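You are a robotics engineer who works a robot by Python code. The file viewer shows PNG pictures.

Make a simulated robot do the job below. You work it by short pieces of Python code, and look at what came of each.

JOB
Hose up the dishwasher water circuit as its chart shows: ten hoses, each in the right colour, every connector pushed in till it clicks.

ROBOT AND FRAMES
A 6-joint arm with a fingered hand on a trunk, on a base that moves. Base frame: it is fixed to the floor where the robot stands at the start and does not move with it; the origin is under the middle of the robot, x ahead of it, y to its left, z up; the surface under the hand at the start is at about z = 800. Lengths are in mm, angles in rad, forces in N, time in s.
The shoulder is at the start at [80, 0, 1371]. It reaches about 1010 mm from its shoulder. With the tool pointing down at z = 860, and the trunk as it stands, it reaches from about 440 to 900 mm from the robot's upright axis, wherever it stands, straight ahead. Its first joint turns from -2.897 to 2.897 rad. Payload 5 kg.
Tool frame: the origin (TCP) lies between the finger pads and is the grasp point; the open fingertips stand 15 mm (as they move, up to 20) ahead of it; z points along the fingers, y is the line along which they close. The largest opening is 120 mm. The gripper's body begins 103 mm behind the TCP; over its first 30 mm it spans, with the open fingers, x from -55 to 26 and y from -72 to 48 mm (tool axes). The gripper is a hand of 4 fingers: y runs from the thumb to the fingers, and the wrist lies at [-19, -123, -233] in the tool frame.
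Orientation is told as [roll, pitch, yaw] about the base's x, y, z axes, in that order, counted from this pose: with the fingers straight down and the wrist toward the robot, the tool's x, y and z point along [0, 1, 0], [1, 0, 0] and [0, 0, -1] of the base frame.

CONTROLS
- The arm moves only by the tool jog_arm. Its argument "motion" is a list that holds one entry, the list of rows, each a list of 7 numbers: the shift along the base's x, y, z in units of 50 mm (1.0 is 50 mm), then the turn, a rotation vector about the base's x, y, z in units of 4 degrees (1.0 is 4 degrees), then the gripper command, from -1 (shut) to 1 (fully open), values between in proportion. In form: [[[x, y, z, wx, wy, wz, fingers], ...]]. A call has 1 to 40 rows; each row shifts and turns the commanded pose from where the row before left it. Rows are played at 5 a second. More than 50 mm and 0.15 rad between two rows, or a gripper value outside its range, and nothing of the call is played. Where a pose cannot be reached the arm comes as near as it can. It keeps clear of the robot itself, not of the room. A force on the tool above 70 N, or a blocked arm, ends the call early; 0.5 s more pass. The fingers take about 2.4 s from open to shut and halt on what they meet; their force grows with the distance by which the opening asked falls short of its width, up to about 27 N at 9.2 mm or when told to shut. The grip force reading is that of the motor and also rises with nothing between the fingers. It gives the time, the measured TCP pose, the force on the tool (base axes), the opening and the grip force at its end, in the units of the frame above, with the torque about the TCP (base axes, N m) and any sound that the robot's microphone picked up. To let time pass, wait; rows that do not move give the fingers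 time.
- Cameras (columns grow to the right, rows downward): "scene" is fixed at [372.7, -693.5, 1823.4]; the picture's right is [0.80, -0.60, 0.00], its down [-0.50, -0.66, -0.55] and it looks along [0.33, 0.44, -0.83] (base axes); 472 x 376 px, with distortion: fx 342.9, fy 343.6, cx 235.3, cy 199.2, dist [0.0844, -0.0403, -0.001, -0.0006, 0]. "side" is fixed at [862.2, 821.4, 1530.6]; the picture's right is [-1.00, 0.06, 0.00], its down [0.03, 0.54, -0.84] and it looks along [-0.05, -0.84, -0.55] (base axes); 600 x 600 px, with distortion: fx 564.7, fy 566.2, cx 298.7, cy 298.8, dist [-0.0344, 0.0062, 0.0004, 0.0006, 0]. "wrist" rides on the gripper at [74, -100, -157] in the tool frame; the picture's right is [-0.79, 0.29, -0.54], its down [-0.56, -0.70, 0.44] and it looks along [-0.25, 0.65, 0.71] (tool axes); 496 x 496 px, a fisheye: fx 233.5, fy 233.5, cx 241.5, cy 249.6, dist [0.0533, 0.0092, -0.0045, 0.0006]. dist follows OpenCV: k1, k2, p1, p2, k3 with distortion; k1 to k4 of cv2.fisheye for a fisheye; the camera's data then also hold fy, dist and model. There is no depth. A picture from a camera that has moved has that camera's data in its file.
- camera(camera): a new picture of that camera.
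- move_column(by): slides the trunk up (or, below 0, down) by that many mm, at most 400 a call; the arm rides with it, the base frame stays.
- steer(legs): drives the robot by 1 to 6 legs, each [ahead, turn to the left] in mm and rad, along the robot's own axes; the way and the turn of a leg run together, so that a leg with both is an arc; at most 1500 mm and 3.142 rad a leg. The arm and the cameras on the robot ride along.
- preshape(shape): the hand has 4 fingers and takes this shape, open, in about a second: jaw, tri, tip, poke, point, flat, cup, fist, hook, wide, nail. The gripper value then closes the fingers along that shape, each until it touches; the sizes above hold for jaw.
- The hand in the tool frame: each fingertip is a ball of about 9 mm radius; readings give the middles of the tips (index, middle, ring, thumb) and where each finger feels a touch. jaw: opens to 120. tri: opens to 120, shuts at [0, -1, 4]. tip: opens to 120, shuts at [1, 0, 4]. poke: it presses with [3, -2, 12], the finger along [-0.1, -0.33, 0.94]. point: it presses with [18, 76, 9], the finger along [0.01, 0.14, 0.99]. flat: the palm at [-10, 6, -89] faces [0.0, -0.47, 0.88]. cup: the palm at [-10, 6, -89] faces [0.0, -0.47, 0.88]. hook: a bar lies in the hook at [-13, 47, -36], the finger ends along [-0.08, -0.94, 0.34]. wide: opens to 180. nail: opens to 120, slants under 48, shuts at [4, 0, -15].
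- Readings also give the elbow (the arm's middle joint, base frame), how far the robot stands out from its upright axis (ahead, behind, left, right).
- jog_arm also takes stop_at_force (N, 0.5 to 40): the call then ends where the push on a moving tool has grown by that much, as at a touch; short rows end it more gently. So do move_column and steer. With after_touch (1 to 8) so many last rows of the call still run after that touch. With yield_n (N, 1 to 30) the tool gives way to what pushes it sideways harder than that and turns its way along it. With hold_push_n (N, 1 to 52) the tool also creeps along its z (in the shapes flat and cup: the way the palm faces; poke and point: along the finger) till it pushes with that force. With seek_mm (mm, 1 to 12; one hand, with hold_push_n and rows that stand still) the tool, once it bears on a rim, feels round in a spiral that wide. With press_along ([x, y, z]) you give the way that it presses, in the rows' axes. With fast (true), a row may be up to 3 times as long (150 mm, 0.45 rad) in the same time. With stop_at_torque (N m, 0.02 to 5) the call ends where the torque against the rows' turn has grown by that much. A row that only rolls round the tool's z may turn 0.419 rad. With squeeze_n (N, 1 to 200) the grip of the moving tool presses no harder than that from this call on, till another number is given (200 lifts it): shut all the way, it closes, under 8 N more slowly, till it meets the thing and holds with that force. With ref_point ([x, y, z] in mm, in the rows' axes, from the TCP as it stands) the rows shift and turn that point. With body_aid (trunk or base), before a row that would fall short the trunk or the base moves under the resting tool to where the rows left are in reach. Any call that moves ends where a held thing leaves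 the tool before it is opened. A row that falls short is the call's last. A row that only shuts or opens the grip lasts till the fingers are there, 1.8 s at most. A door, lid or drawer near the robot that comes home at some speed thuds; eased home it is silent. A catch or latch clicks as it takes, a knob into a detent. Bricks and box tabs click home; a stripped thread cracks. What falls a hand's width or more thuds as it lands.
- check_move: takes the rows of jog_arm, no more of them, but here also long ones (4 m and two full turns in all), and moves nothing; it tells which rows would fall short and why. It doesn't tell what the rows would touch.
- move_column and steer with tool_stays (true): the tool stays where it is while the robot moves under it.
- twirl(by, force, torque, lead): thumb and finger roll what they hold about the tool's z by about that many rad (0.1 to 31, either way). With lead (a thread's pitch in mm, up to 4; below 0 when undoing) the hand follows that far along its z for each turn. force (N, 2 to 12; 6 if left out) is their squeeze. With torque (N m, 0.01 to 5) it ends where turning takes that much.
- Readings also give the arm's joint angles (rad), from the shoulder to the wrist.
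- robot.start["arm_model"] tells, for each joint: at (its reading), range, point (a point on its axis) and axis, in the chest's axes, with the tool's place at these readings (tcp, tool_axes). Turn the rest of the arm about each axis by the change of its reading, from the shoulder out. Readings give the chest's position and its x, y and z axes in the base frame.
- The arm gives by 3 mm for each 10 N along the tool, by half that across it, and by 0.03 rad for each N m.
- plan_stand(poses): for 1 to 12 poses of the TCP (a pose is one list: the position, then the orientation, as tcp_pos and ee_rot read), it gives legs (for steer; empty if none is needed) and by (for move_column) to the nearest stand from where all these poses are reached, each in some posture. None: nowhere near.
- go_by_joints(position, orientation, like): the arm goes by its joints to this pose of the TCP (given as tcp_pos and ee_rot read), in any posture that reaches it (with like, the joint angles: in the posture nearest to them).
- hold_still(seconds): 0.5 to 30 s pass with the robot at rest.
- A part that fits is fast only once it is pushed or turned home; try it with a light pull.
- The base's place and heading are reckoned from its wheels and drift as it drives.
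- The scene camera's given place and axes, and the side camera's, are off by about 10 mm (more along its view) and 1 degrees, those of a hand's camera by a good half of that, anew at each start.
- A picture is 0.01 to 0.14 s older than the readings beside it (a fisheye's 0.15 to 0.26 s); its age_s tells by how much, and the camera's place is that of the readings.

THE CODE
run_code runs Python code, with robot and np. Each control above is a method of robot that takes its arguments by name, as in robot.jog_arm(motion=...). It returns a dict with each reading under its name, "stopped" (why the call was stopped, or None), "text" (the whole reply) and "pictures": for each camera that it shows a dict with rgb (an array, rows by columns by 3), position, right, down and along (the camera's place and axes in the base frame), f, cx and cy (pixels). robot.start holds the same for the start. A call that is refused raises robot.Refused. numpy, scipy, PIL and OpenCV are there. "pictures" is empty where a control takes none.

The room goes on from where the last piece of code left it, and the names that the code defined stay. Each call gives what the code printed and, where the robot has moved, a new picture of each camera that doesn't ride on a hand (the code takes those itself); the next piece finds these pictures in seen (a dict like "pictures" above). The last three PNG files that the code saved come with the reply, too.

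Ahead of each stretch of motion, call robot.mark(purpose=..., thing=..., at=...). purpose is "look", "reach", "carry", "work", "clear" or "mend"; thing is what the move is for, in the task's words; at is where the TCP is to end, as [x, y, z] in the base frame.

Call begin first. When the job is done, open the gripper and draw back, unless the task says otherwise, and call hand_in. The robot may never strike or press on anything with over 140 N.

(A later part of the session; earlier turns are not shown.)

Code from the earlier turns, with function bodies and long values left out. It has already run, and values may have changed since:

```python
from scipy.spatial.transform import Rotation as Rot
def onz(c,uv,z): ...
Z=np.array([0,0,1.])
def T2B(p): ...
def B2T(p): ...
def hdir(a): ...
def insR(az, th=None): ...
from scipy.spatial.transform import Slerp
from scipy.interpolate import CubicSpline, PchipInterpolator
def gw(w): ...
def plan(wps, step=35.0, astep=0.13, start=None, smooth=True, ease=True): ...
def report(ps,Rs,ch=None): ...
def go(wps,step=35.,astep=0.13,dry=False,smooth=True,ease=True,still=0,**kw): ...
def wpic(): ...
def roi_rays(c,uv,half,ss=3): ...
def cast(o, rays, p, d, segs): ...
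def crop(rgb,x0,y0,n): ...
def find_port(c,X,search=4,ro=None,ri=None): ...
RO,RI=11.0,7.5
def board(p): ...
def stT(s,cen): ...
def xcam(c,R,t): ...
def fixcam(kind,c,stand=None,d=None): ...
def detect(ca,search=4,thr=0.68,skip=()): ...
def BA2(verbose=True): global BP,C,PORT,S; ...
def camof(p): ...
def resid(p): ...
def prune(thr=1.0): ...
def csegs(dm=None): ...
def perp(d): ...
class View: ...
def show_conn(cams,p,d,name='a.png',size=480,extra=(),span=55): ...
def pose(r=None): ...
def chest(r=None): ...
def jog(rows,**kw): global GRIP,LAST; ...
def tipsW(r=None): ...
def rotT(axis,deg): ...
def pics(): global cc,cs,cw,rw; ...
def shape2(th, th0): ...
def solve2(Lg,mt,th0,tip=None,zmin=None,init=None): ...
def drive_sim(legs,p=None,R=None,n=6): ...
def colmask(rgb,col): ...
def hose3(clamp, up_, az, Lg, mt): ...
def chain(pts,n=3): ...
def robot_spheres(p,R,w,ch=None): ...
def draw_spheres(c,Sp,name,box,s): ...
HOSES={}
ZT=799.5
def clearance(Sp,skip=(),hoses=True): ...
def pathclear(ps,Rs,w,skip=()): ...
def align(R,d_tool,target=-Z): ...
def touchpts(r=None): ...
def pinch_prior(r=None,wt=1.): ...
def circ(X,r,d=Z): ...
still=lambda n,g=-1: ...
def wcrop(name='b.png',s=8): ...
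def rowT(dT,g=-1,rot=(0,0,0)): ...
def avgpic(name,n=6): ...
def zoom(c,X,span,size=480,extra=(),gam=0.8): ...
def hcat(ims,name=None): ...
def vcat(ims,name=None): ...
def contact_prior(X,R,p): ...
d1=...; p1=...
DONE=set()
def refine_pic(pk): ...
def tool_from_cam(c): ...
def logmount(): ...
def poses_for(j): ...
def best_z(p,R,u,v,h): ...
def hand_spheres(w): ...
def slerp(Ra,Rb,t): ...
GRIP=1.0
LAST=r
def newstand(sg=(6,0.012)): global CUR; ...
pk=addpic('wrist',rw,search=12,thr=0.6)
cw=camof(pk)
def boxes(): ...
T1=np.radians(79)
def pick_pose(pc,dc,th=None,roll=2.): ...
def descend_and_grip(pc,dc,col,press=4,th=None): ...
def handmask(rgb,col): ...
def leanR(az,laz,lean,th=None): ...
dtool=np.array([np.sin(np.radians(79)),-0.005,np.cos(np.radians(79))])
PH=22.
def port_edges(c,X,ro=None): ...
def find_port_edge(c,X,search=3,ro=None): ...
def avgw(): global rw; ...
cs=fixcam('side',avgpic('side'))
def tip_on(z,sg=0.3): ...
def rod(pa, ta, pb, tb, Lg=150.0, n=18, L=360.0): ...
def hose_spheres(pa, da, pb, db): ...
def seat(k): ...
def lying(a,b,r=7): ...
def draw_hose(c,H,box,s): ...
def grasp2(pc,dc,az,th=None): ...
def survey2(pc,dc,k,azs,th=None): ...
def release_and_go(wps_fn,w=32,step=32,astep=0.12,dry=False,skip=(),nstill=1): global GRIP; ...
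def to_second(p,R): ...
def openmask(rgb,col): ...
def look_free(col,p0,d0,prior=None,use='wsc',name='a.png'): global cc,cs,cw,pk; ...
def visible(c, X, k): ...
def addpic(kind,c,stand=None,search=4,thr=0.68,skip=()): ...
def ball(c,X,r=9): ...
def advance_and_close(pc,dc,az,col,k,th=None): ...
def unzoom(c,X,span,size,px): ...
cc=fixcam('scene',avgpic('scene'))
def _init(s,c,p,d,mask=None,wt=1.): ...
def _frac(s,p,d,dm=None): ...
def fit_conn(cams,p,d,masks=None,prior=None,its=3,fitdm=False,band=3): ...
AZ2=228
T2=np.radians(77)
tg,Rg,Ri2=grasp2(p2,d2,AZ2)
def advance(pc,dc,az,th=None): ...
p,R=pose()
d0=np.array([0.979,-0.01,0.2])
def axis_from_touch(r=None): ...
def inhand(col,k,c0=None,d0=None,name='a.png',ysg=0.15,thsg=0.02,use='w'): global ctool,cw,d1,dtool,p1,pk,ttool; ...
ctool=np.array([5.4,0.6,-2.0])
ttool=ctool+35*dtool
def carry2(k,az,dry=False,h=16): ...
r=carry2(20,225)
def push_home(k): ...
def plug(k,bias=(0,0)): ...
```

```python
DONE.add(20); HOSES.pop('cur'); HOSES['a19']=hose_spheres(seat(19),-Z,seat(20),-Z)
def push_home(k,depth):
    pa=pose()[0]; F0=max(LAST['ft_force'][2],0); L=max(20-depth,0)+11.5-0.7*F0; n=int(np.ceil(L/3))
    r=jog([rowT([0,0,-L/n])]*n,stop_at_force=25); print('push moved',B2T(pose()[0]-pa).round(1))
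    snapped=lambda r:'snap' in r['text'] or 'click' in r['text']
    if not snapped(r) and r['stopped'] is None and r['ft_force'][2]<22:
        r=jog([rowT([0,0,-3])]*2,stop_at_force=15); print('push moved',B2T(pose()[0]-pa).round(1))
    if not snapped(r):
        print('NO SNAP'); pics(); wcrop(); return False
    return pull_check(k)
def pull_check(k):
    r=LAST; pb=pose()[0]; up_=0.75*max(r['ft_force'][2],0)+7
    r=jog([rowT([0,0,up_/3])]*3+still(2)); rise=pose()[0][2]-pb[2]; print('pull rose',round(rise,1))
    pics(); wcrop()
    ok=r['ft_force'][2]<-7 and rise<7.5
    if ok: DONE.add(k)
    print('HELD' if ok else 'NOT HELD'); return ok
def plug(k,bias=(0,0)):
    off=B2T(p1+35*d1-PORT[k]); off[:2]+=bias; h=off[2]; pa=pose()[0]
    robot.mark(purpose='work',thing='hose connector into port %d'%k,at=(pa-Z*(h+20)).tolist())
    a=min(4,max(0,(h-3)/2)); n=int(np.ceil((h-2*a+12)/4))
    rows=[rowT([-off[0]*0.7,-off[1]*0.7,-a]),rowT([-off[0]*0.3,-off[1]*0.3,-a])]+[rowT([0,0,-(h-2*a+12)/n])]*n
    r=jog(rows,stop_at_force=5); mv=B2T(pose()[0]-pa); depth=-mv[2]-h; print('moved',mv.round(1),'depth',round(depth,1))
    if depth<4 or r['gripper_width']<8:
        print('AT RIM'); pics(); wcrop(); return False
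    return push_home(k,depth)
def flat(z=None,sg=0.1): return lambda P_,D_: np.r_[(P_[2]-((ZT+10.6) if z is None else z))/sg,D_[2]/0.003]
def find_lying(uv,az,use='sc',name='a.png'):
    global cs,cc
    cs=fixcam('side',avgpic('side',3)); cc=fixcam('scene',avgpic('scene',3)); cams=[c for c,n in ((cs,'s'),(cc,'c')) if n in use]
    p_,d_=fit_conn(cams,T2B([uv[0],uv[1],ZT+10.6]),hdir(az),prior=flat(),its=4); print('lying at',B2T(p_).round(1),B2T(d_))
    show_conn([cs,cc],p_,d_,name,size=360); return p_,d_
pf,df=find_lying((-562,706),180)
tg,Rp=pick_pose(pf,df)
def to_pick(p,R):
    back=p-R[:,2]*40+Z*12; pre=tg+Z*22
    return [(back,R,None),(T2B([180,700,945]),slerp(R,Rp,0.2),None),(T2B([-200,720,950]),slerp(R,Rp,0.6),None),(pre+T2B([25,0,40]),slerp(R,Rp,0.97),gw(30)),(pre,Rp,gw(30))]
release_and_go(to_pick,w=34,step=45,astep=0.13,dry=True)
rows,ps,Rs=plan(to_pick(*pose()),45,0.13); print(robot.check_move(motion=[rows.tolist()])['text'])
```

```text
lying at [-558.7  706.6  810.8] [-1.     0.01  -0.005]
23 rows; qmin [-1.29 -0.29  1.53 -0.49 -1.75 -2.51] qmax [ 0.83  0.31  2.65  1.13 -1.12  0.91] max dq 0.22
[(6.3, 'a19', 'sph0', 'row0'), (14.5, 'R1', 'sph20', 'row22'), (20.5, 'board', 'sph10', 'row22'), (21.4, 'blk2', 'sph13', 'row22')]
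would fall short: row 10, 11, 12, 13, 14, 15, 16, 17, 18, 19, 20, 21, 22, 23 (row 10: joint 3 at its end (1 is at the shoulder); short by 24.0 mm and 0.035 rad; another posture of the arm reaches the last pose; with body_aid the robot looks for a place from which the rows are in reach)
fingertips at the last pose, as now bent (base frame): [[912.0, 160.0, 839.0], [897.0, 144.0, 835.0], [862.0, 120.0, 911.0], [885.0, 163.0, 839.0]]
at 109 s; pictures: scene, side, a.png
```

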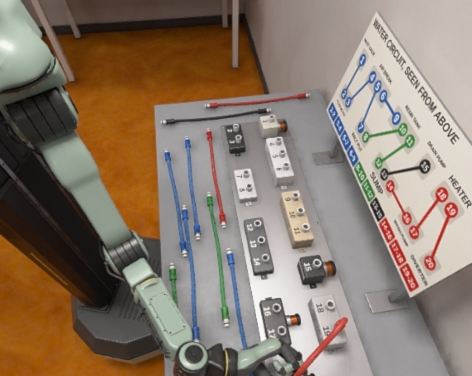

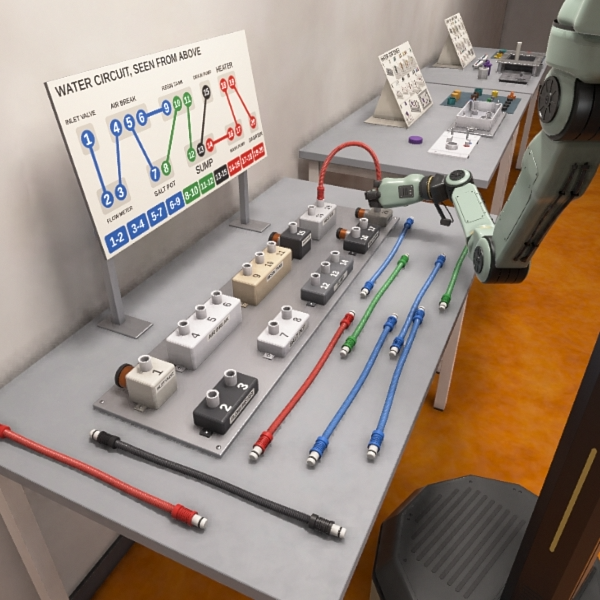

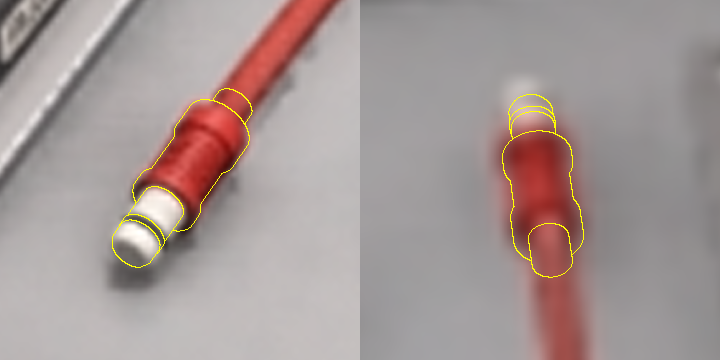

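```python
def to_pick(p,R):
    back=p-R[:,2]*38+Z*14; pre=tg+Z*22
    return [(back,R,None),(T2B([170,770,945]),slerp(R,Rp,0.28),None),(T2B([-180,795,935]),slerp(R,Rp,0.72),None),(pre+T2B([30,8,45]),slerp(R,Rp,0.97),gw(30)),(pre,Rp,gw(30))]
release_and_go(to_pick,w=34,step=45,astep=0.13,dry=True)
rows,ps,Rs=plan(to_pick(*pose()),45,0.13); t=robot.check_move(motion=[rows.tolist()])['text']; print(t)
def look_lying(col,p0,d0,name='a.png',z=None,use='w'):
    global cw,pk
    pics(); pk=addpic('wrist',rw,thr=0.62); refine_pic(pk); cw=camof(pk)
    cams=[c for c,n in ((cw,'w'),(cs,'s'),(cc,'c')) if n in use]
    p_,d_=fit_conn(cams,p0,d0,masks=[openmask(cw['rgb'],col) if c is cw else None for c in cams],prior=flat(z,0.05),its=4)
    Rw,pw=tool_from_cam(cw); print('ports',list(pk['obs']),'conn',B2T(p_).round(1),B2T(d_),'in tool',(Rw.T@(p_-pw)).round(1),'vis-read',B2T(pw-pose()[0]).round(1))
    tp=tipsW(); show_conn([cw,cs,cc],p_,d_,name,span=55,size=400,extra=[ball(cw,tp[i]) for i in (0,1,3)]); return p_,d_
if 'short' not in t:
    robot.mark(purpose='reach',thing='second red hose, first connector',at=tg.tolist())
    r=release_and_go(to_pick,w=34,step=45,astep=0.13,nstill=2)
    pf,df=look_lying('red',pf,df); logmount()
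```

```text
23 rows; qmin [-1.29 -0.05  1.53 -0.44 -1.68 -2.51] qmax [ 0.78  0.31  2.44  1.13 -1.13  0.91] max dq 0.25
[(4.9, 'a19', 'sph0', 'row0'), (14.5, 'R1', 'sph20', 'row22'), (20.5, 'board', 'sph10', 'row22'), (21.4, 'blk2', 'sph13', 'row22')]
every row is in reach
fingertips at the last pose, as now bent (base frame): [[912.0, 159.0, 839.0], [896.0, 144.0, 835.0], [862.0, 120.0, 911.0], [885.0, 163.0, 839.0]]
23 rows; qmin [-1.29 -0.05  1.53 -0.44 -1.68 -2.51] qmax [ 0.78  0.31  2.44  1.13 -1.13  0.91] max dq 0.25
[(4.9, 'a19', 'sph0', 'row0'), (14.5, 'R1', 'sph20', 'row22'), (20.5, 'board', 'sph10', 'row22'), (21.4, 'blk2', 'sph13', 'row22')]
t 115.2 tcp(T) [-554.8  709.1  830.6] F(T) [ 0.9 -0.3 -0.2] M(T) [ 0.01 -0.   -0.02] w 30.9 gf 0.1 tips [11.1, 23.8, 5.2] [-0.6, -25.2, 2.8] stopped None
   | mean force: [0.34, 0.92, -0.06]
   | joints allow a turn about the tool's z of: [0.873, -2.618]
   err(T) [-1.   2.  -6.2]
ports [1] conn [-560.   706.7  810.1] [-1.     0.018  0.001] in tool [ 1.5 -2.1 21.1] vis-read [ 0.1 -1.2  0. ]
mount [  74.131 -100.621 -157.34    -0.001   -0.001    0.002] 10
at 115 s; pictures: scene, side, a.png
```

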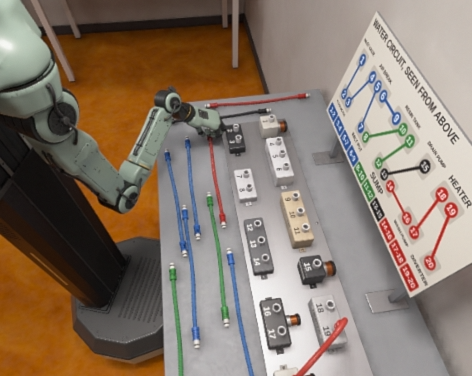

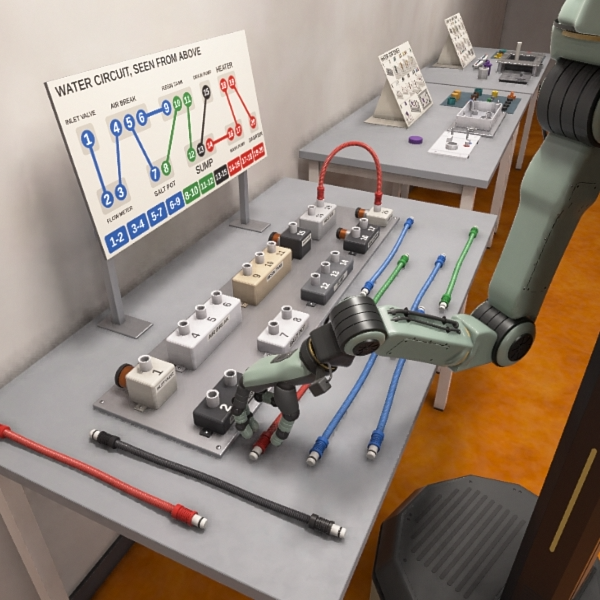

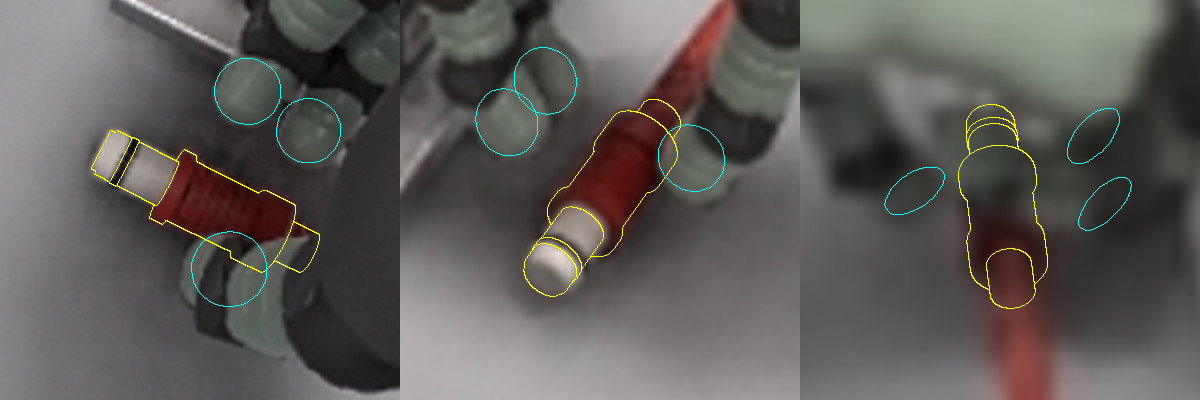

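```python
def release_and_go(wps_fn,w=32,step=32,astep=0.12,dry=False,skip=(),nstill=1):
    global GRIP
    p,R=pose(); Fz=LAST['ft_force'][2]; pc=p-Z*0.45*Fz if abs(Fz)>3 else p
    dz=(p[2]+1-pc[2]); first=[rowT([0,0,dz],gw(w-10)),rowT([0,0,0],gw(w))]
    st_=(p+Z*1,R); G=GRIP; GRIP=gw(w); wps=wps_fn(*st_)
    rows,ps,Rs=plan(wps,step,astep,start=st_); GRIP=G
    ok=report(ps,Rs); print(pathclear(ps,Rs,w,skip))
    allrows=np.r_[first,rows,still(nstill,rows[-1,6])] if nstill else np.r_[first,rows]
    t=robot.check_move(motion=[allrows.tolist()])['text'].split('\n')[0]; print(t)
    if dry: return
    assert ok and 'short' not in t
    r=jog(allrows); print('   err(T)',B2T(pose()[0]-ps[-1]).round(1)); return r
def grab_lying(pc,dc,col,k):
    r=descend_and_grip(pc,dc,col)
    if r['stopped'] is None: print('no touch')
    r=jog([rowT([0,0,-0.8],GRIP)]+still(3,-1)); print(r['fingertips'])
    d0=np.array([np.sin(T1),0,np.cos(T1)]); return inhand(col,k,[4.2,-1.3,7],d0)
pw,Rw=grab_lying(pf,df,'red',18)
```

```text
delta [ -0.317  -0.764 -16.54 ]
t 116.8 tcp(T) [-557.6  706.3  817.7] F(T) [-0.6  0.8  0.1] M(T) [ 0.01 -0.02 -0.02] w 31.3 gf 0.0 tips [11.1, 23.8, 5.2] [-0.6, -25.2, 2.8] stopped stopped in row 6: the force on the tool changed by as much as was asked; the commanded pose now lies on the row's line, as far along as the tool got
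   | joints allow a turn about the tool's z of: [0.873, -2.618]
   | stopped in row 6: the force on the tool changed by as much as was asked; the commanded pose now lies on the row's line, as far along as the tool got
went down [ -2.812  -2.824 -12.9  ] middle tip z 812.64803927855 index 815.428724183098 thumb 814.1323764643568
t 118.9 tcp(T) [-557.5  705.1  817.3] F(T) [ 0.8 -0.8  2.1] M(T) [-0.01  0.02 -0.01] w 14.2 gf 27.2 tips [10.3, 14.3, 4.1] [-0.1, -16.3, 2.9] stopped None
   | mean force: [-0.55, 0.32, 1.4]
   | touch: [[10.7, 9.1, 6.2], [-10.2, 9.5, 4.7], -, [-0.2, -10.2, 5.4]]
   | joints allow a turn about the tool's z of: [0.873, -2.618]
[[10.3, 14.3, 4.1], [-10.9, 16.3, 4.0], [-33.2, -7.8, -74.8], [-0.1, -16.3, 2.9]]
ports seen [1, 4] touch axis [ 0.1 -1.   8.2] in tool [ 2.9 -1.1  7.3] [ 0.984 -0.02   0.176] theta 79.9 tip-port [-781.1 -249.7  -82.4] d [-1.    -0.002  0.017] vis-read [ 1.4 -0.5 -0. ]
at 119 s; pictures: scene, side, a.png
```

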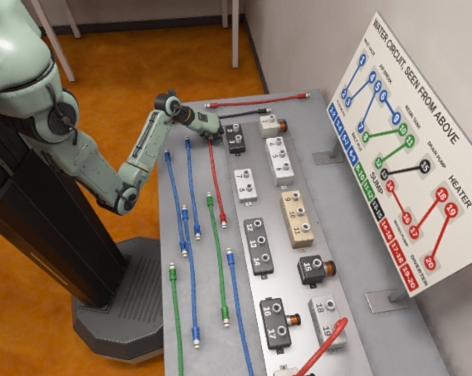

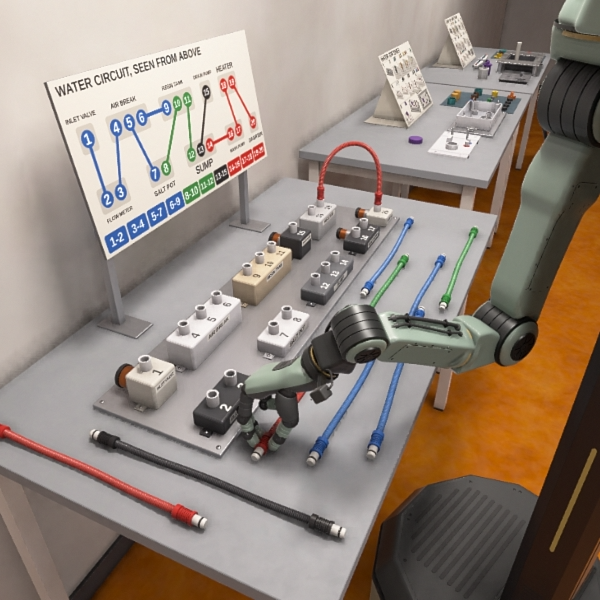

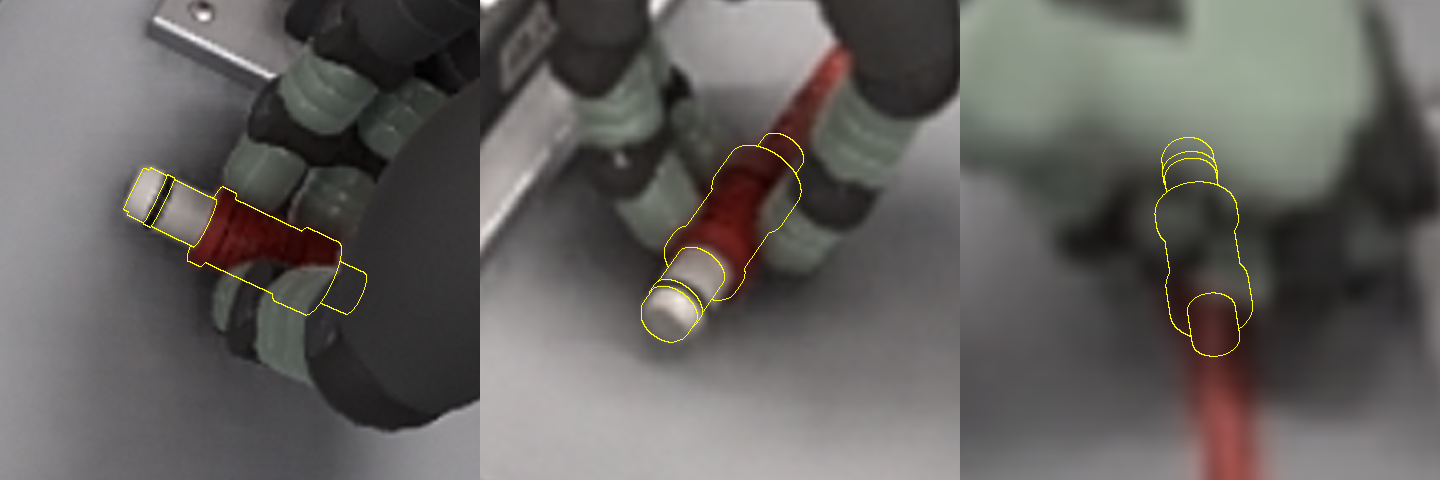

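```python
def plan(wps,step=35.,astep=0.13,start=None,smooth=True,ease=True):
    p0,Ra=start or pose(); Ps=[p0]; Rs=[Ra]; Gs=[GRIP]; Ss=[step]
    for w_ in wps:
        p,R,g=w_[:3]; Ss.append(w_[3] if len(w_)>3 else step)
        Ps.append(np.array(p,float) if p is not None else Ps[-1]); Rs.append(R if R is not None else Rs[-1]); Gs.append(Gs[-1] if g is None else g)
    Ps=np.array(Ps); rot=Rot.from_matrix(np.array(Rs)); t=[0]
    for i in range(1,len(Ps)):
        t.append(t[-1]+max(np.linalg.norm(Ps[i]-Ps[i-1])/Ss[i],(rot[i]*rot[i-1].inv()).magnitude()/astep,0.3))
    t=np.array(t); sl=Slerp(t,rot); Pt=B2T(Ps)
    fp=PchipInterpolator(t,Pt) if (smooth and len(t)>2) else (lambda x: np.stack([np.interp(x,t,Pt[:,k]) for k in range(3)],-1))
    n=max(1,int(np.ceil(t[-1]))+(1 if ease and t[-1]>2 else 0))
    while True:
        w=np.ones(n)
        if ease and n>3: w[0]=0.55; w[-1]=0.45
        ts=np.r_[0,np.cumsum(w)]/w.sum()*t[-1]; ts[-1]=t[-1]
        pp_=T2B(fp(ts)); rr=sl(ts); gg=np.interp(ts,t,Gs)
        dp=np.diff(pp_,axis=0); dr=(rr[1:]*rr[:-1].inv()).as_rotvec()
        if np.linalg.norm(dp,axis=1).max()<49.5 and np.linalg.norm(dr,axis=1).max()<0.148: break
        n+=1
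    return np.c_[dp/50,dr/np.radians(4),gg[1:]],pp_[1:],rr[1:].as_matrix()
def run_path(wps,step,astep,w=14,skip=(),nstill=2,dry=False):
    rows,ps,Rs=plan(wps,step,astep); ok=report(ps,Rs); print(pathclear(ps,Rs,w,skip))
    rows=np.r_[rows,still(nstill,rows[-1,6])] if nstill else rows
    t=robot.check_move(motion=[rows[:40].tolist()])['text'].split('\n')[0]; print(t,len(rows))
    if dry: return
    assert ok and 'short' not in t
    if len(rows)>40:
        jog(rows[:len(rows)//2]); rows=rows[len(rows)//2:]
    r=jog(rows); print('   err(T)',B2T(pose()[0]-ps[-1]).round(1)); return r
def land_wps(k,land,laz=273,az=175,h=18):
    Ri=align(insR(az,T1),dtool); pre=PORT[k]+Z*h-Ri@ttool; Rl=leanR(az,laz,25)
    return [(T2B([land[0],land[1],1020]),Rl,-1,17),(pre+T2B([2,-12,20]),slerp(Rl,Ri,0.75),-1,19),(pre,Ri,-1,14)],pre,Ri
HOSES.pop('R1')
p,R=pose(); lw,pre,Ri=land_wps(18,(203,906))
wps=[(p+Z*45,slerp(R,leanR(178,0,50),0.12),-1,25),(T2B([-470,720,965]),leanR(178,0,50),-1,36),(T2B([-330,775,1070]),leanR(175,312,30),-1,38),(T2B([-60,875,1088]),leanR(175,270,28),-1,42),(T2B([155,902,1068]),leanR(175,270,27),-1,34)]+lw
print(clearance(robot_spheres(pre-Z*38,Ri,14),skip=('port18',))[:3])
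run_path(wps,30,0.13,dry=True)
```

```text
[(10.1, 'port15', 46), (17.8, 'blk12', 52), (21.7, 'blk18', 0)]
35 rows; qmin [-1.35  0.1   1.47 -1.56 -2.11 -0.34] qmax [-0.03  0.43  2.   -0.46 -0.73  0.92] max dq 0.16
[(16.4, 'table', 'sph10', 'row0'), (27.3, 'board', 'sph10', 'row0'), (28.3, 'blk2', 'sph15', 'row0'), (35.8, 'a19', 'sph0', 'row29')]
would fall short: row 6, 7, 8, 9 (row 6: joint 5 at its end (1 is at the shoulder); short by 19.0 mm and 0.07 rad; another posture of the arm reaches the last pose; with body_aid the robot looks for a place from which the rows are in reach) 37
at 119 s; pictures: scene, side
```

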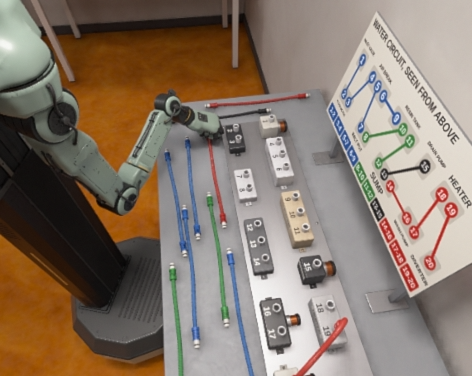

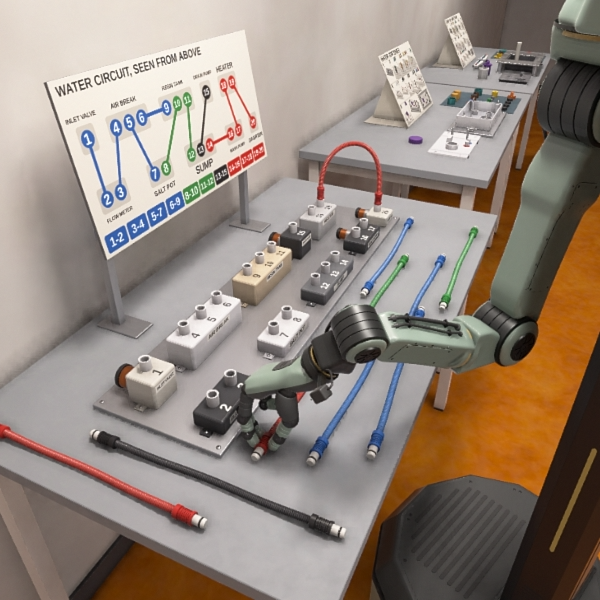

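```python
wps=[(p+Z*45,slerp(R,leanR(200,0,55),0.12),-1,25),(T2B([-470,725,955]),leanR(200,0,55),-1,36),(T2B([-320,790,1065]),leanR(200,305,32),-1,38),(T2B([-60,878,1088]),leanR(180,270,28),-1,42),(T2B([155,902,1068]),leanR(175,270,27),-1,34)]+lw
robot.mark(purpose='carry',thing='second red hose to port 18',at=(pre-Z*38).tolist())
r=run_path(wps,30,0.13); print(r['fingertips'])
pw,Rw=inhand('red',18); logmount(); wcrop()
```

```text
36 rows; qmin [-1.43  0.09  1.47 -1.56 -1.75 -0.34] qmax [-0.03  0.36  2.13 -0.46 -0.73  0.92] max dq 0.13
[(16.7, 'table', 'sph10', 'row0'), (27.3, 'board', 'sph10', 'row0'), (28.9, 'blk2', 'sph15', 'row0'), (35.8, 'a19', 'sph0', 'row30')]
every row is in reach 38
t 126.6 tcp(T) [179.  957.4 950.8] F(T) [ 0.9 -0.1 -0.6] M(T) [0.04 0.02 0.03] w 13.5 gf 27.1 tips [10.3, 14.3, 4.1] [0.1, -17.5, 3.1] stopped None
   | mean force: [-0.12, -0.03, 0.11]
   | touch: [[11.6, 7.5, 7.0], [-13.0, 9.2, 4.0], -, [-0.1, -9.6, 5.0]]
   | joints allow a turn about the tool's z of: [1.222, -1.92]
   err(T) [-0.2  2.5  0. ]
[[10.3, 14.3, 4.1], [-13.3, 14.8, 4.3], [-33.1, -4.6, -78.0], [0.1, -17.5, 3.1]]
ports seen [15, 18] touch axis [-0.3 -0.9  7. ] in tool [ 3.2 -1.6  7. ] [0.987 0.014 0.159] theta 80.9 tip-port [-0.1  3.5 16.9] d [-0.011  0.039 -0.999] vis-read [ 0.9  0.1 -0.9]
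mount [  74.237 -100.57  -157.256   -0.001   -0.001    0.002] 11
at 127 s; pictures: scene, side, a.png, b.png
```

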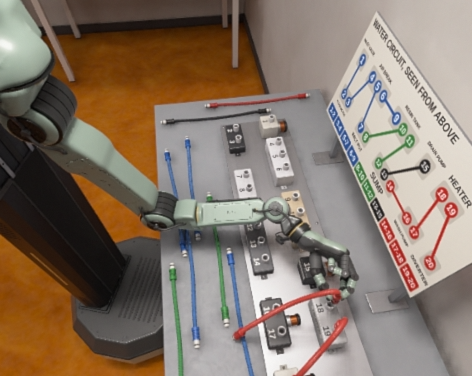

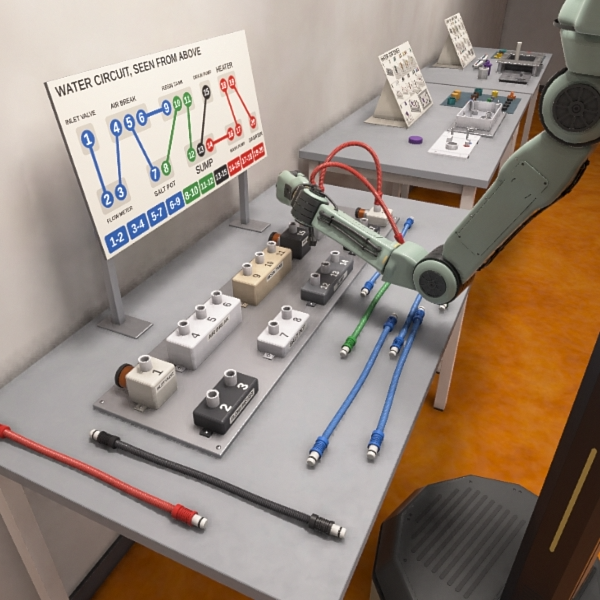

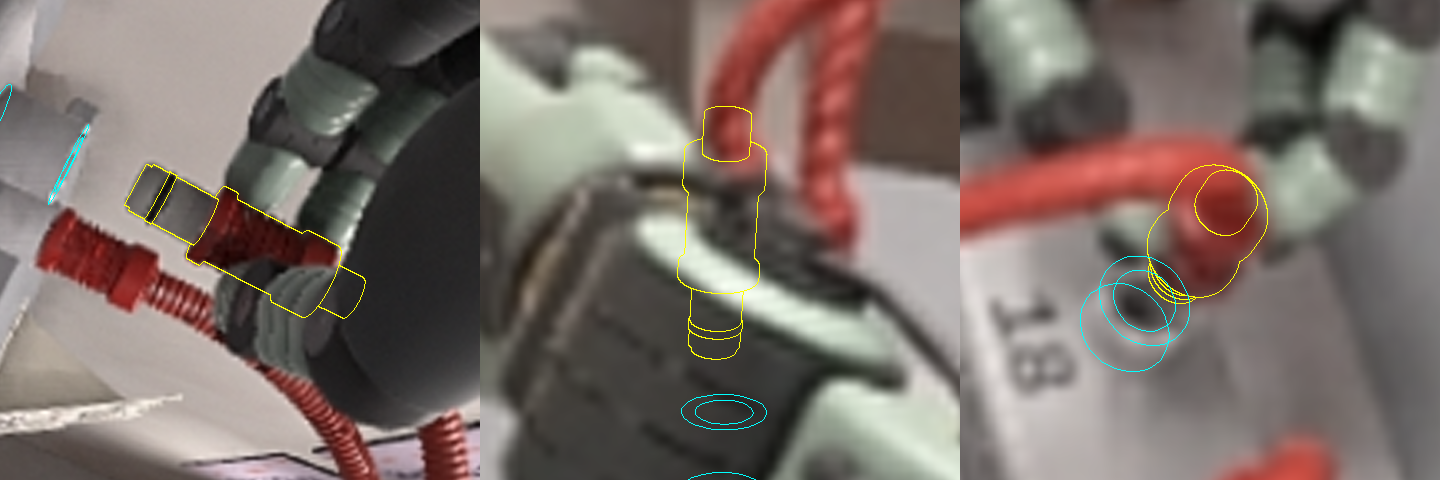

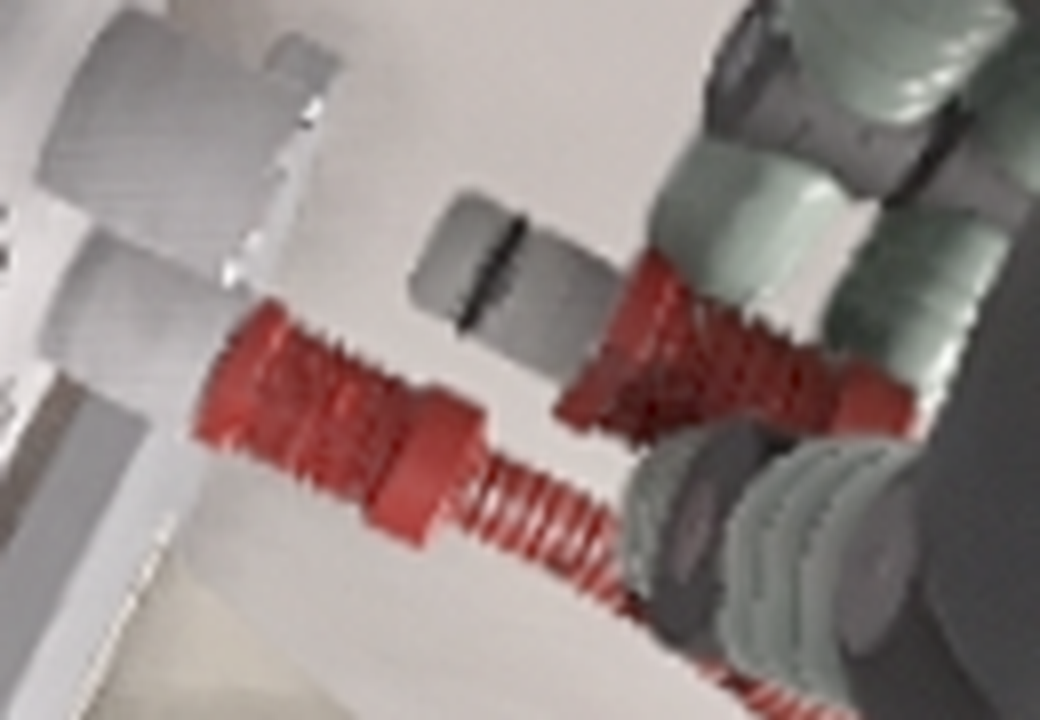

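```python
plug(18,bias=(-0.6,0.5))
```

```text
t 128.7 tcp(T) [180.1 952.8 932.7] F(T) [-0.6 -0.6 -1.1] M(T) [ 0.05 -0.02 -0.01] w 14.3 gf 27.5 tips [10.3, 14.3, 4.1] [0.2, -17.2, 3.2] stopped stopped in row 8: the force on the tool changed by as much as was asked; the commanded pose now lies on the row's line, as far along as the tool got
   | touch: [[11.6, 9.2, 5.9], [-12.0, 10.2, 4.7], -, [-0.7, -10.3, 4.3]]
   | joints allow a turn about the tool's z of: [1.222, -1.92]
   | stopped in row 8: the force on the tool changed by as much as was asked; the commanded pose now lies on the row's line, as far along as the tool got
moved [  1.1  -4.6 -18.1] depth 1.2
AT RIM
at 129 s; pictures: scene, side, b.png
```

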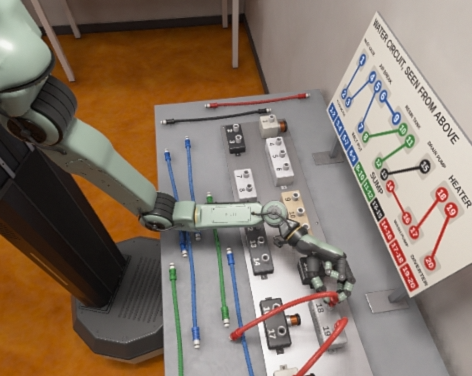

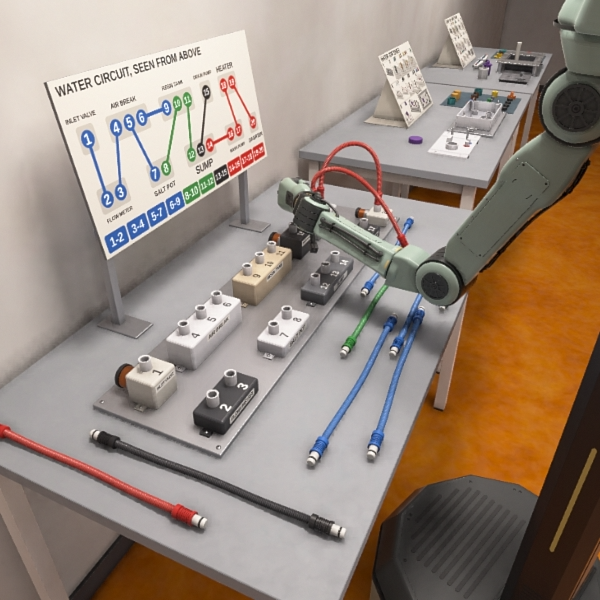

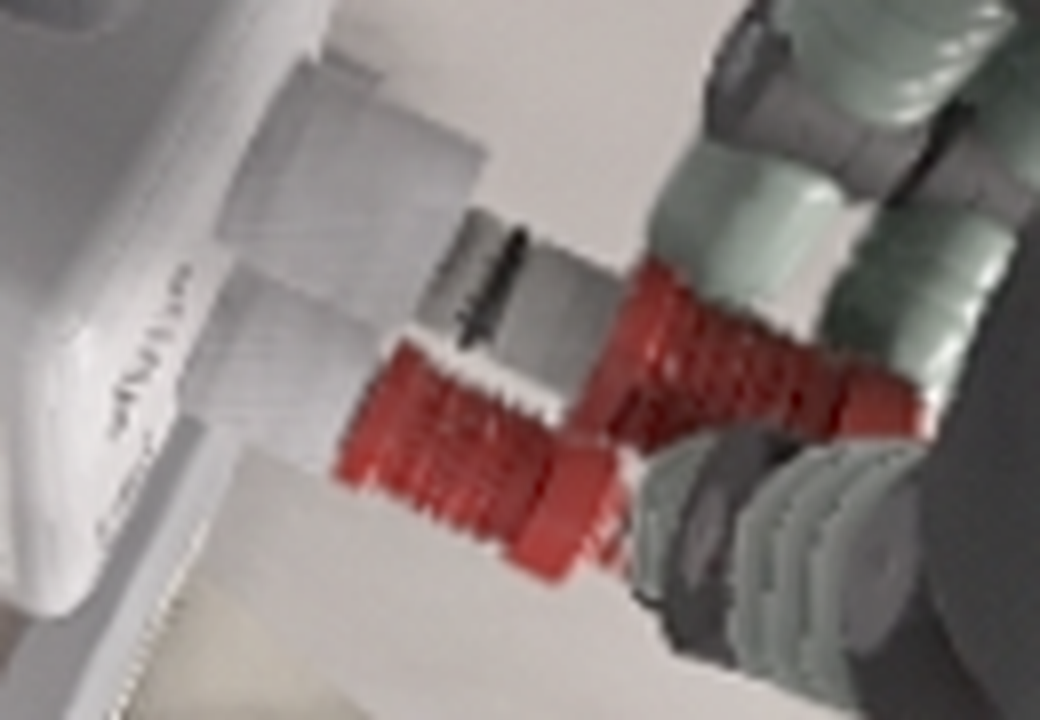

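```python
pw,Rw=inhand('red',18)
def nudge(k,off=None):
    off=B2T(p1+35*d1-PORT[k])[:2] if off is None else np.array(off,float); pa=pose()[0]; h=B2T(p1+35*d1-PORT[k])[2]
    rows=[rowT([-off[0]*0.5,-off[1]*0.5,1.0]),rowT([-off[0]*0.5,-off[1]*0.5,0])]+[rowT([0,0,-3])]*5
    r=jog(rows,stop_at_force=5); mv=B2T(pose()[0]-pa); depth=-mv[2]-h; print('moved',mv.round(1),'depth',round(depth,1))
    if depth<4 or r['gripper_width']<8:
        print('AT RIM'); pics(); wcrop(); return False
    return push_home(k,depth)
```

```text
ports seen [15] touch axis [-0.4 -0.6  6.6] in tool [ 2.1 -1.1  7.4] [ 0.979 -0.018  0.203] theta 78.3 tip-port [ 1.8 -1.9 -0.7] d [ 0.027  0.004 -1.   ] vis-read [-0.3  0.1 -1.4]
at 129 s; pictures: a.png
```

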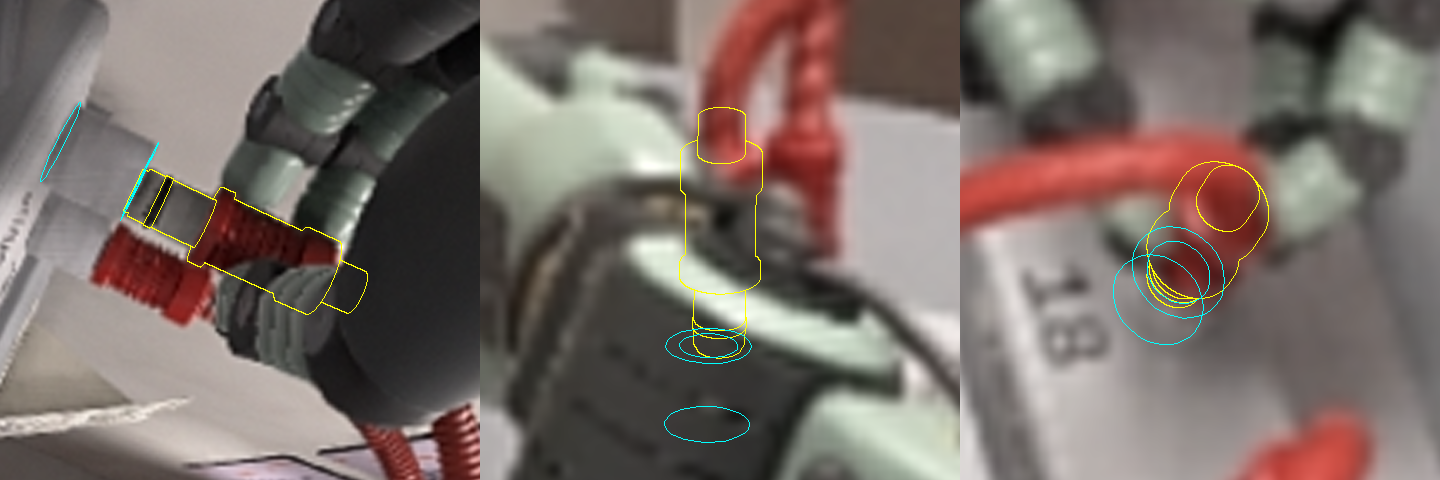

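```python
nudge(18,(0.7,-1.6))
```

```text
t 130.7 tcp(T) [179.3 955.4 923.8] F(T) [-1.4 -0.4 -3. ] M(T) [0.02 0.15 0.  ] w 14.3 gf 27.1 tips [10.3, 14.3, 4.1] [0.2, -17.2, 3.2] stopped stopped in row 7: the force on the tool changed by as much as was asked; the commanded pose now lies on the row's line, as far along as the tool got
   | touch: [[12.1, 8.9, 5.7], [-11.7, 9.5, 3.6], -, [-0.7, -9.8, 5.5]]
   | joints allow a turn about the tool's z of: [1.222, -1.92]
   | stopped in row 7: the force on the tool changed by as much as was asked; the commanded pose now lies on the row's line, as far along as the tool got
moved [-0.7  2.7 -8.9] depth 9.6
t 132.8 tcp(T) [178.6 955.8 912.1] F(T) [-3.1  2.4 11.9] M(T) [0.11 0.05 0.  ] w 14.4 gf 27.4 tips [10.3, 14.3, 4.1] [-1.7, -17.2, 2.6] stopped None
   | touch: [[11.8, 8.8, 6.2], [-13.8, 9.8, 3.6], -, [-1.9, -10.0, 5.5]]
   | joints allow a turn about the tool's z of: [1.047, -1.92]
   | heard: snap
push moved [ -0.8   0.4 -11.7]
t 133.9 tcp(T) [180.1 954.5 914.1] F(T) [-3.8  1.7 -9. ] M(T) [0.03 0.18 0.05] w 14.4 gf 27.2 tips [10.3, 14.3, 4.1] [1.2, -17.1, 3.5] stopped None
   | mean force: [2.93, 2.57, -8.75]
   | touch: [[12.5, 9.4, 6.0], [-12.9, 9.7, 4.8], -, [0.7, -10.1, 5.1]]
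   | joints allow a turn about the tool's z of: [1.222, -1.92]
pull rose 2.0
HELD
at 134 s; pictures: scene, side, b.png
```

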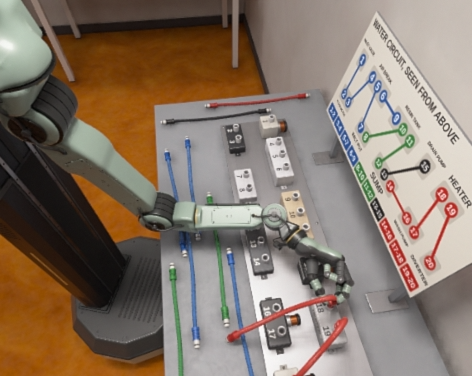

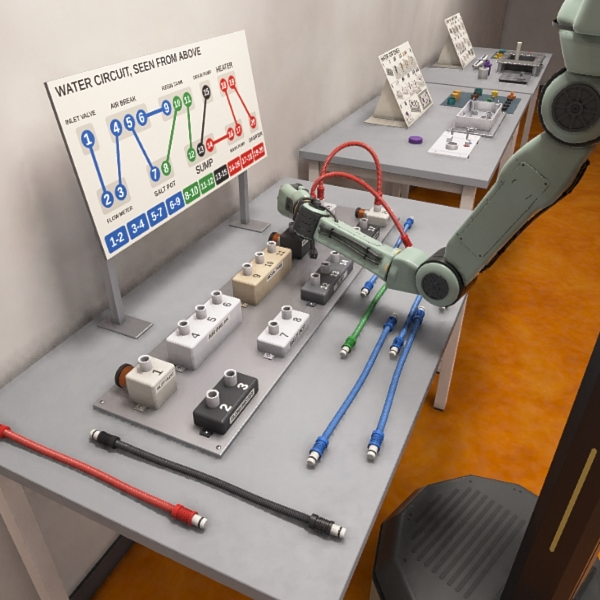

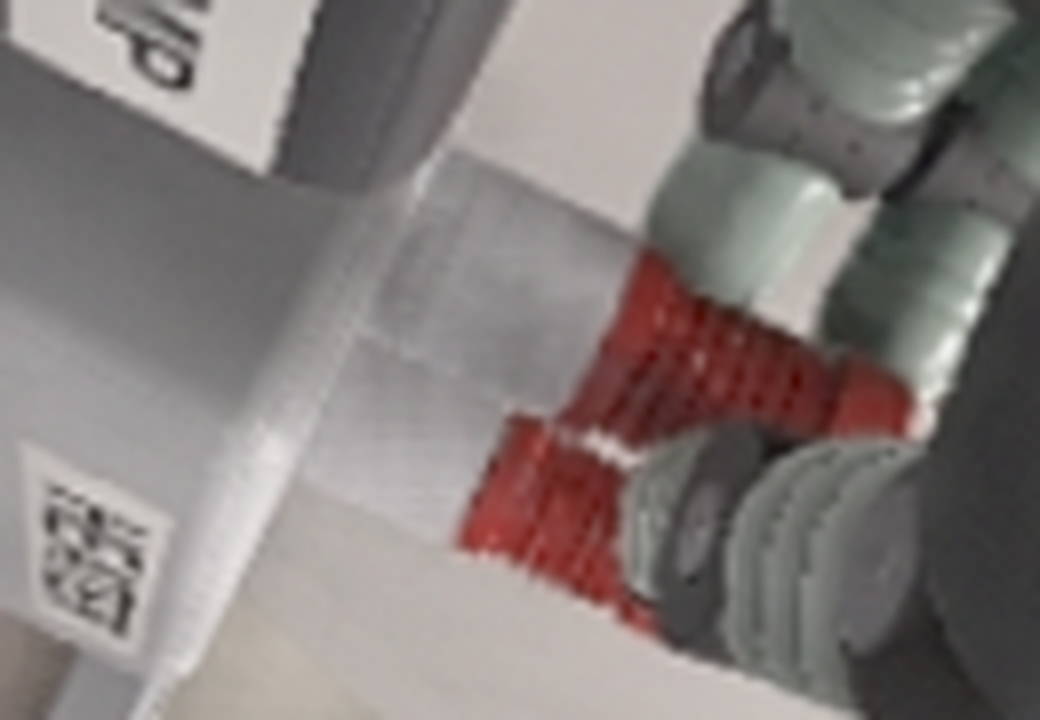

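```python
def find_free(k,uvc,use='c',name='a.png'):
    global cs,cc
    cs=fixcam('side',avgpic('side',3)); cc=fixcam('scene',avgpic('scene',3))
    p0=onz(cc,uvc,833)[0]; h=p0-PORT[k]; h[2]=0; D=np.linalg.norm(h); h/=D
    sl=np.radians(np.clip(68-(D-240)*0.37,25,85)); d0=h*np.cos(sl)-Z*np.sin(sl); print('guess',B2T(p0).round(),round(D),np.degrees(sl).round())
    cams=[c for c,n in ((cs,'s'),(cc,'c')) if n in use]
    p_,d_=fit_conn(cams,p0,d0,prior=lambda P_,D_:np.r_[tip_on(ZT)(P_,D_),(D_-d0)/0.015],its=4); print('free end',B2T(p_).round(1),B2T(d_),np.degrees(np.arcsin(-d_[2])).round())
    HOSES['cur']=hose_spheres(seat(k),-Z,p_,d_); show_conn([cs,cc],p_,d_,name,size=400,span=70,extra=[h_[None,:3] for h_ in HOSES['cur'][:37]]); return p_,d_
p2,d2=find_free(18,(234,336))
survey2(p2,d2,17,(205,215,225,235,245))
```

```text
guess [215. 689. 833.] 266 58.0
free end [214.4 685.6 832.2] [ 0.04  -0.56  -0.827] 56.0
205 grasp [(-1.4, 'B4', 3), (3.8, 'table', 0)] [ 0.5 -0.1  2.1  0.2 -1.1 -2. ] | plug [(9.3, 'port16', 5), (21.8, 'blk16', 0)] [ 0.4 -0.   1.8  0.6 -0.5 -2.1]
215 grasp [(1.7, 'B4', 1), (4.6, 'table', 0)] [ 0.6 -0.1  2.1  0.4 -1.2 -2.2] | plug [(6.0, 'port16', 5), (21.6, 'blk16', 0)] [ 0.5 -0.   1.8  1.  -0.7 -2.4]
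225 grasp [(3.3, 'B4', 0), (4.3, 'G1', 4)] [ 0.7 -0.   2.   0.6 -1.4 -2.3] | plug [(5.8, 'port16', 5), (18.9, 'B3', 52)] [ 0.6  0.1  1.7  1.2 -0.9 -2.6]
235 grasp [(3.0, 'G1', 2), (6.1, 'B4', 0)] [ 0.8  0.1  1.9  0.7 -1.6 -2.4] | plug [(5.8, 'port16', 5), (15.5, 'B3', 52)] [ 0.7  0.1  1.6  1.3 -1.2 -2.7]
245 grasp [(1.8, 'G1', 2), (9.2, 'table', 0)] [ 0.8  0.2  1.8  0.8 -1.8 -2.5] | plug [(6.2, 'port16', 4), (19.9, 'B3', 52)] [ 0.8  0.2  1.5  1.3 -1.4 -2.8]
at 134 s; pictures: a.png
```

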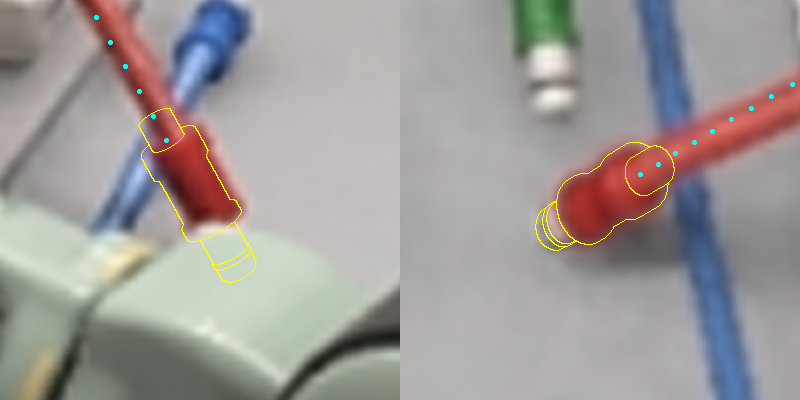

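```python
def go_second(az,dry=False,what='second connector'):
    global tg,Rg,AZ2
    AZ2=az; tg,Rg,_=grasp2(p2,d2,az)
    def f(p,R):
        back=p-R[:,2]*38+Z*12; pre=tg-Rg[:,2]*33
        mid=T2B([B2T(back)[0]-5,(B2T(back)[1]+B2T(pre)[1])/2+15,950])
        return [(back,R,None),(mid,slerp(R,Rg,0.5),None),(pre-Rg[:,2]*32+Z*24,slerp(R,Rg,0.95),None),(pre,Rg,gw(33),20)]
    robot.mark(purpose='reach',thing=what,at=tg.tolist())
    return release_and_go(f,step=28,astep=0.11,dry=dry,nstill=2)
go_second(228,what='second red hose, second connector')
p2,d2=look_free('red',p2,d2,tip_on(ZT),use='wc'); logmount()
```

```text
17 rows; qmin [-0.18 -0.12  1.43 -1.21 -1.6  -2.35] qmax [ 0.76  0.34  2.34  0.64 -0.85 -0.26] max dq 0.24
[(6.8, 'G1', 'sph0', 'row16'), (10.9, 'cur', 'sph20', 'row0'), (18.6, 'port18', 'sph0', 'row0'), (21.2, 'port13', 'sph52', 'row2')]
every row is in reach
t 139.5 tcp(T) [190.7 670.3 853.9] F(T) [0.2 0.5 0.4] M(T) [ 0.02  0.   -0.01] w 33.4 gf 0.0 tips [11.1, 25.6, 4.7] [-0.1, -25.8, 3.3] stopped None
   | mean force: [0.15, -0.05, -0.26]
   | joints allow a turn about the tool's z of: [1.396, -1.047]
   err(T) [-1.5 -2.6  0.4]
ports [] conn [214.4 684.4 831.1] [ 0.021 -0.569 -0.822] in tool [ 3.3 -1.9 36. ] [0.98 0.01 0.2 ] vis-read [-1.6  0.  -1. ]
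mount [  74.251 -100.431 -157.321   -0.001   -0.001    0.002] 12
at 140 s; pictures: scene, side, a.png
```

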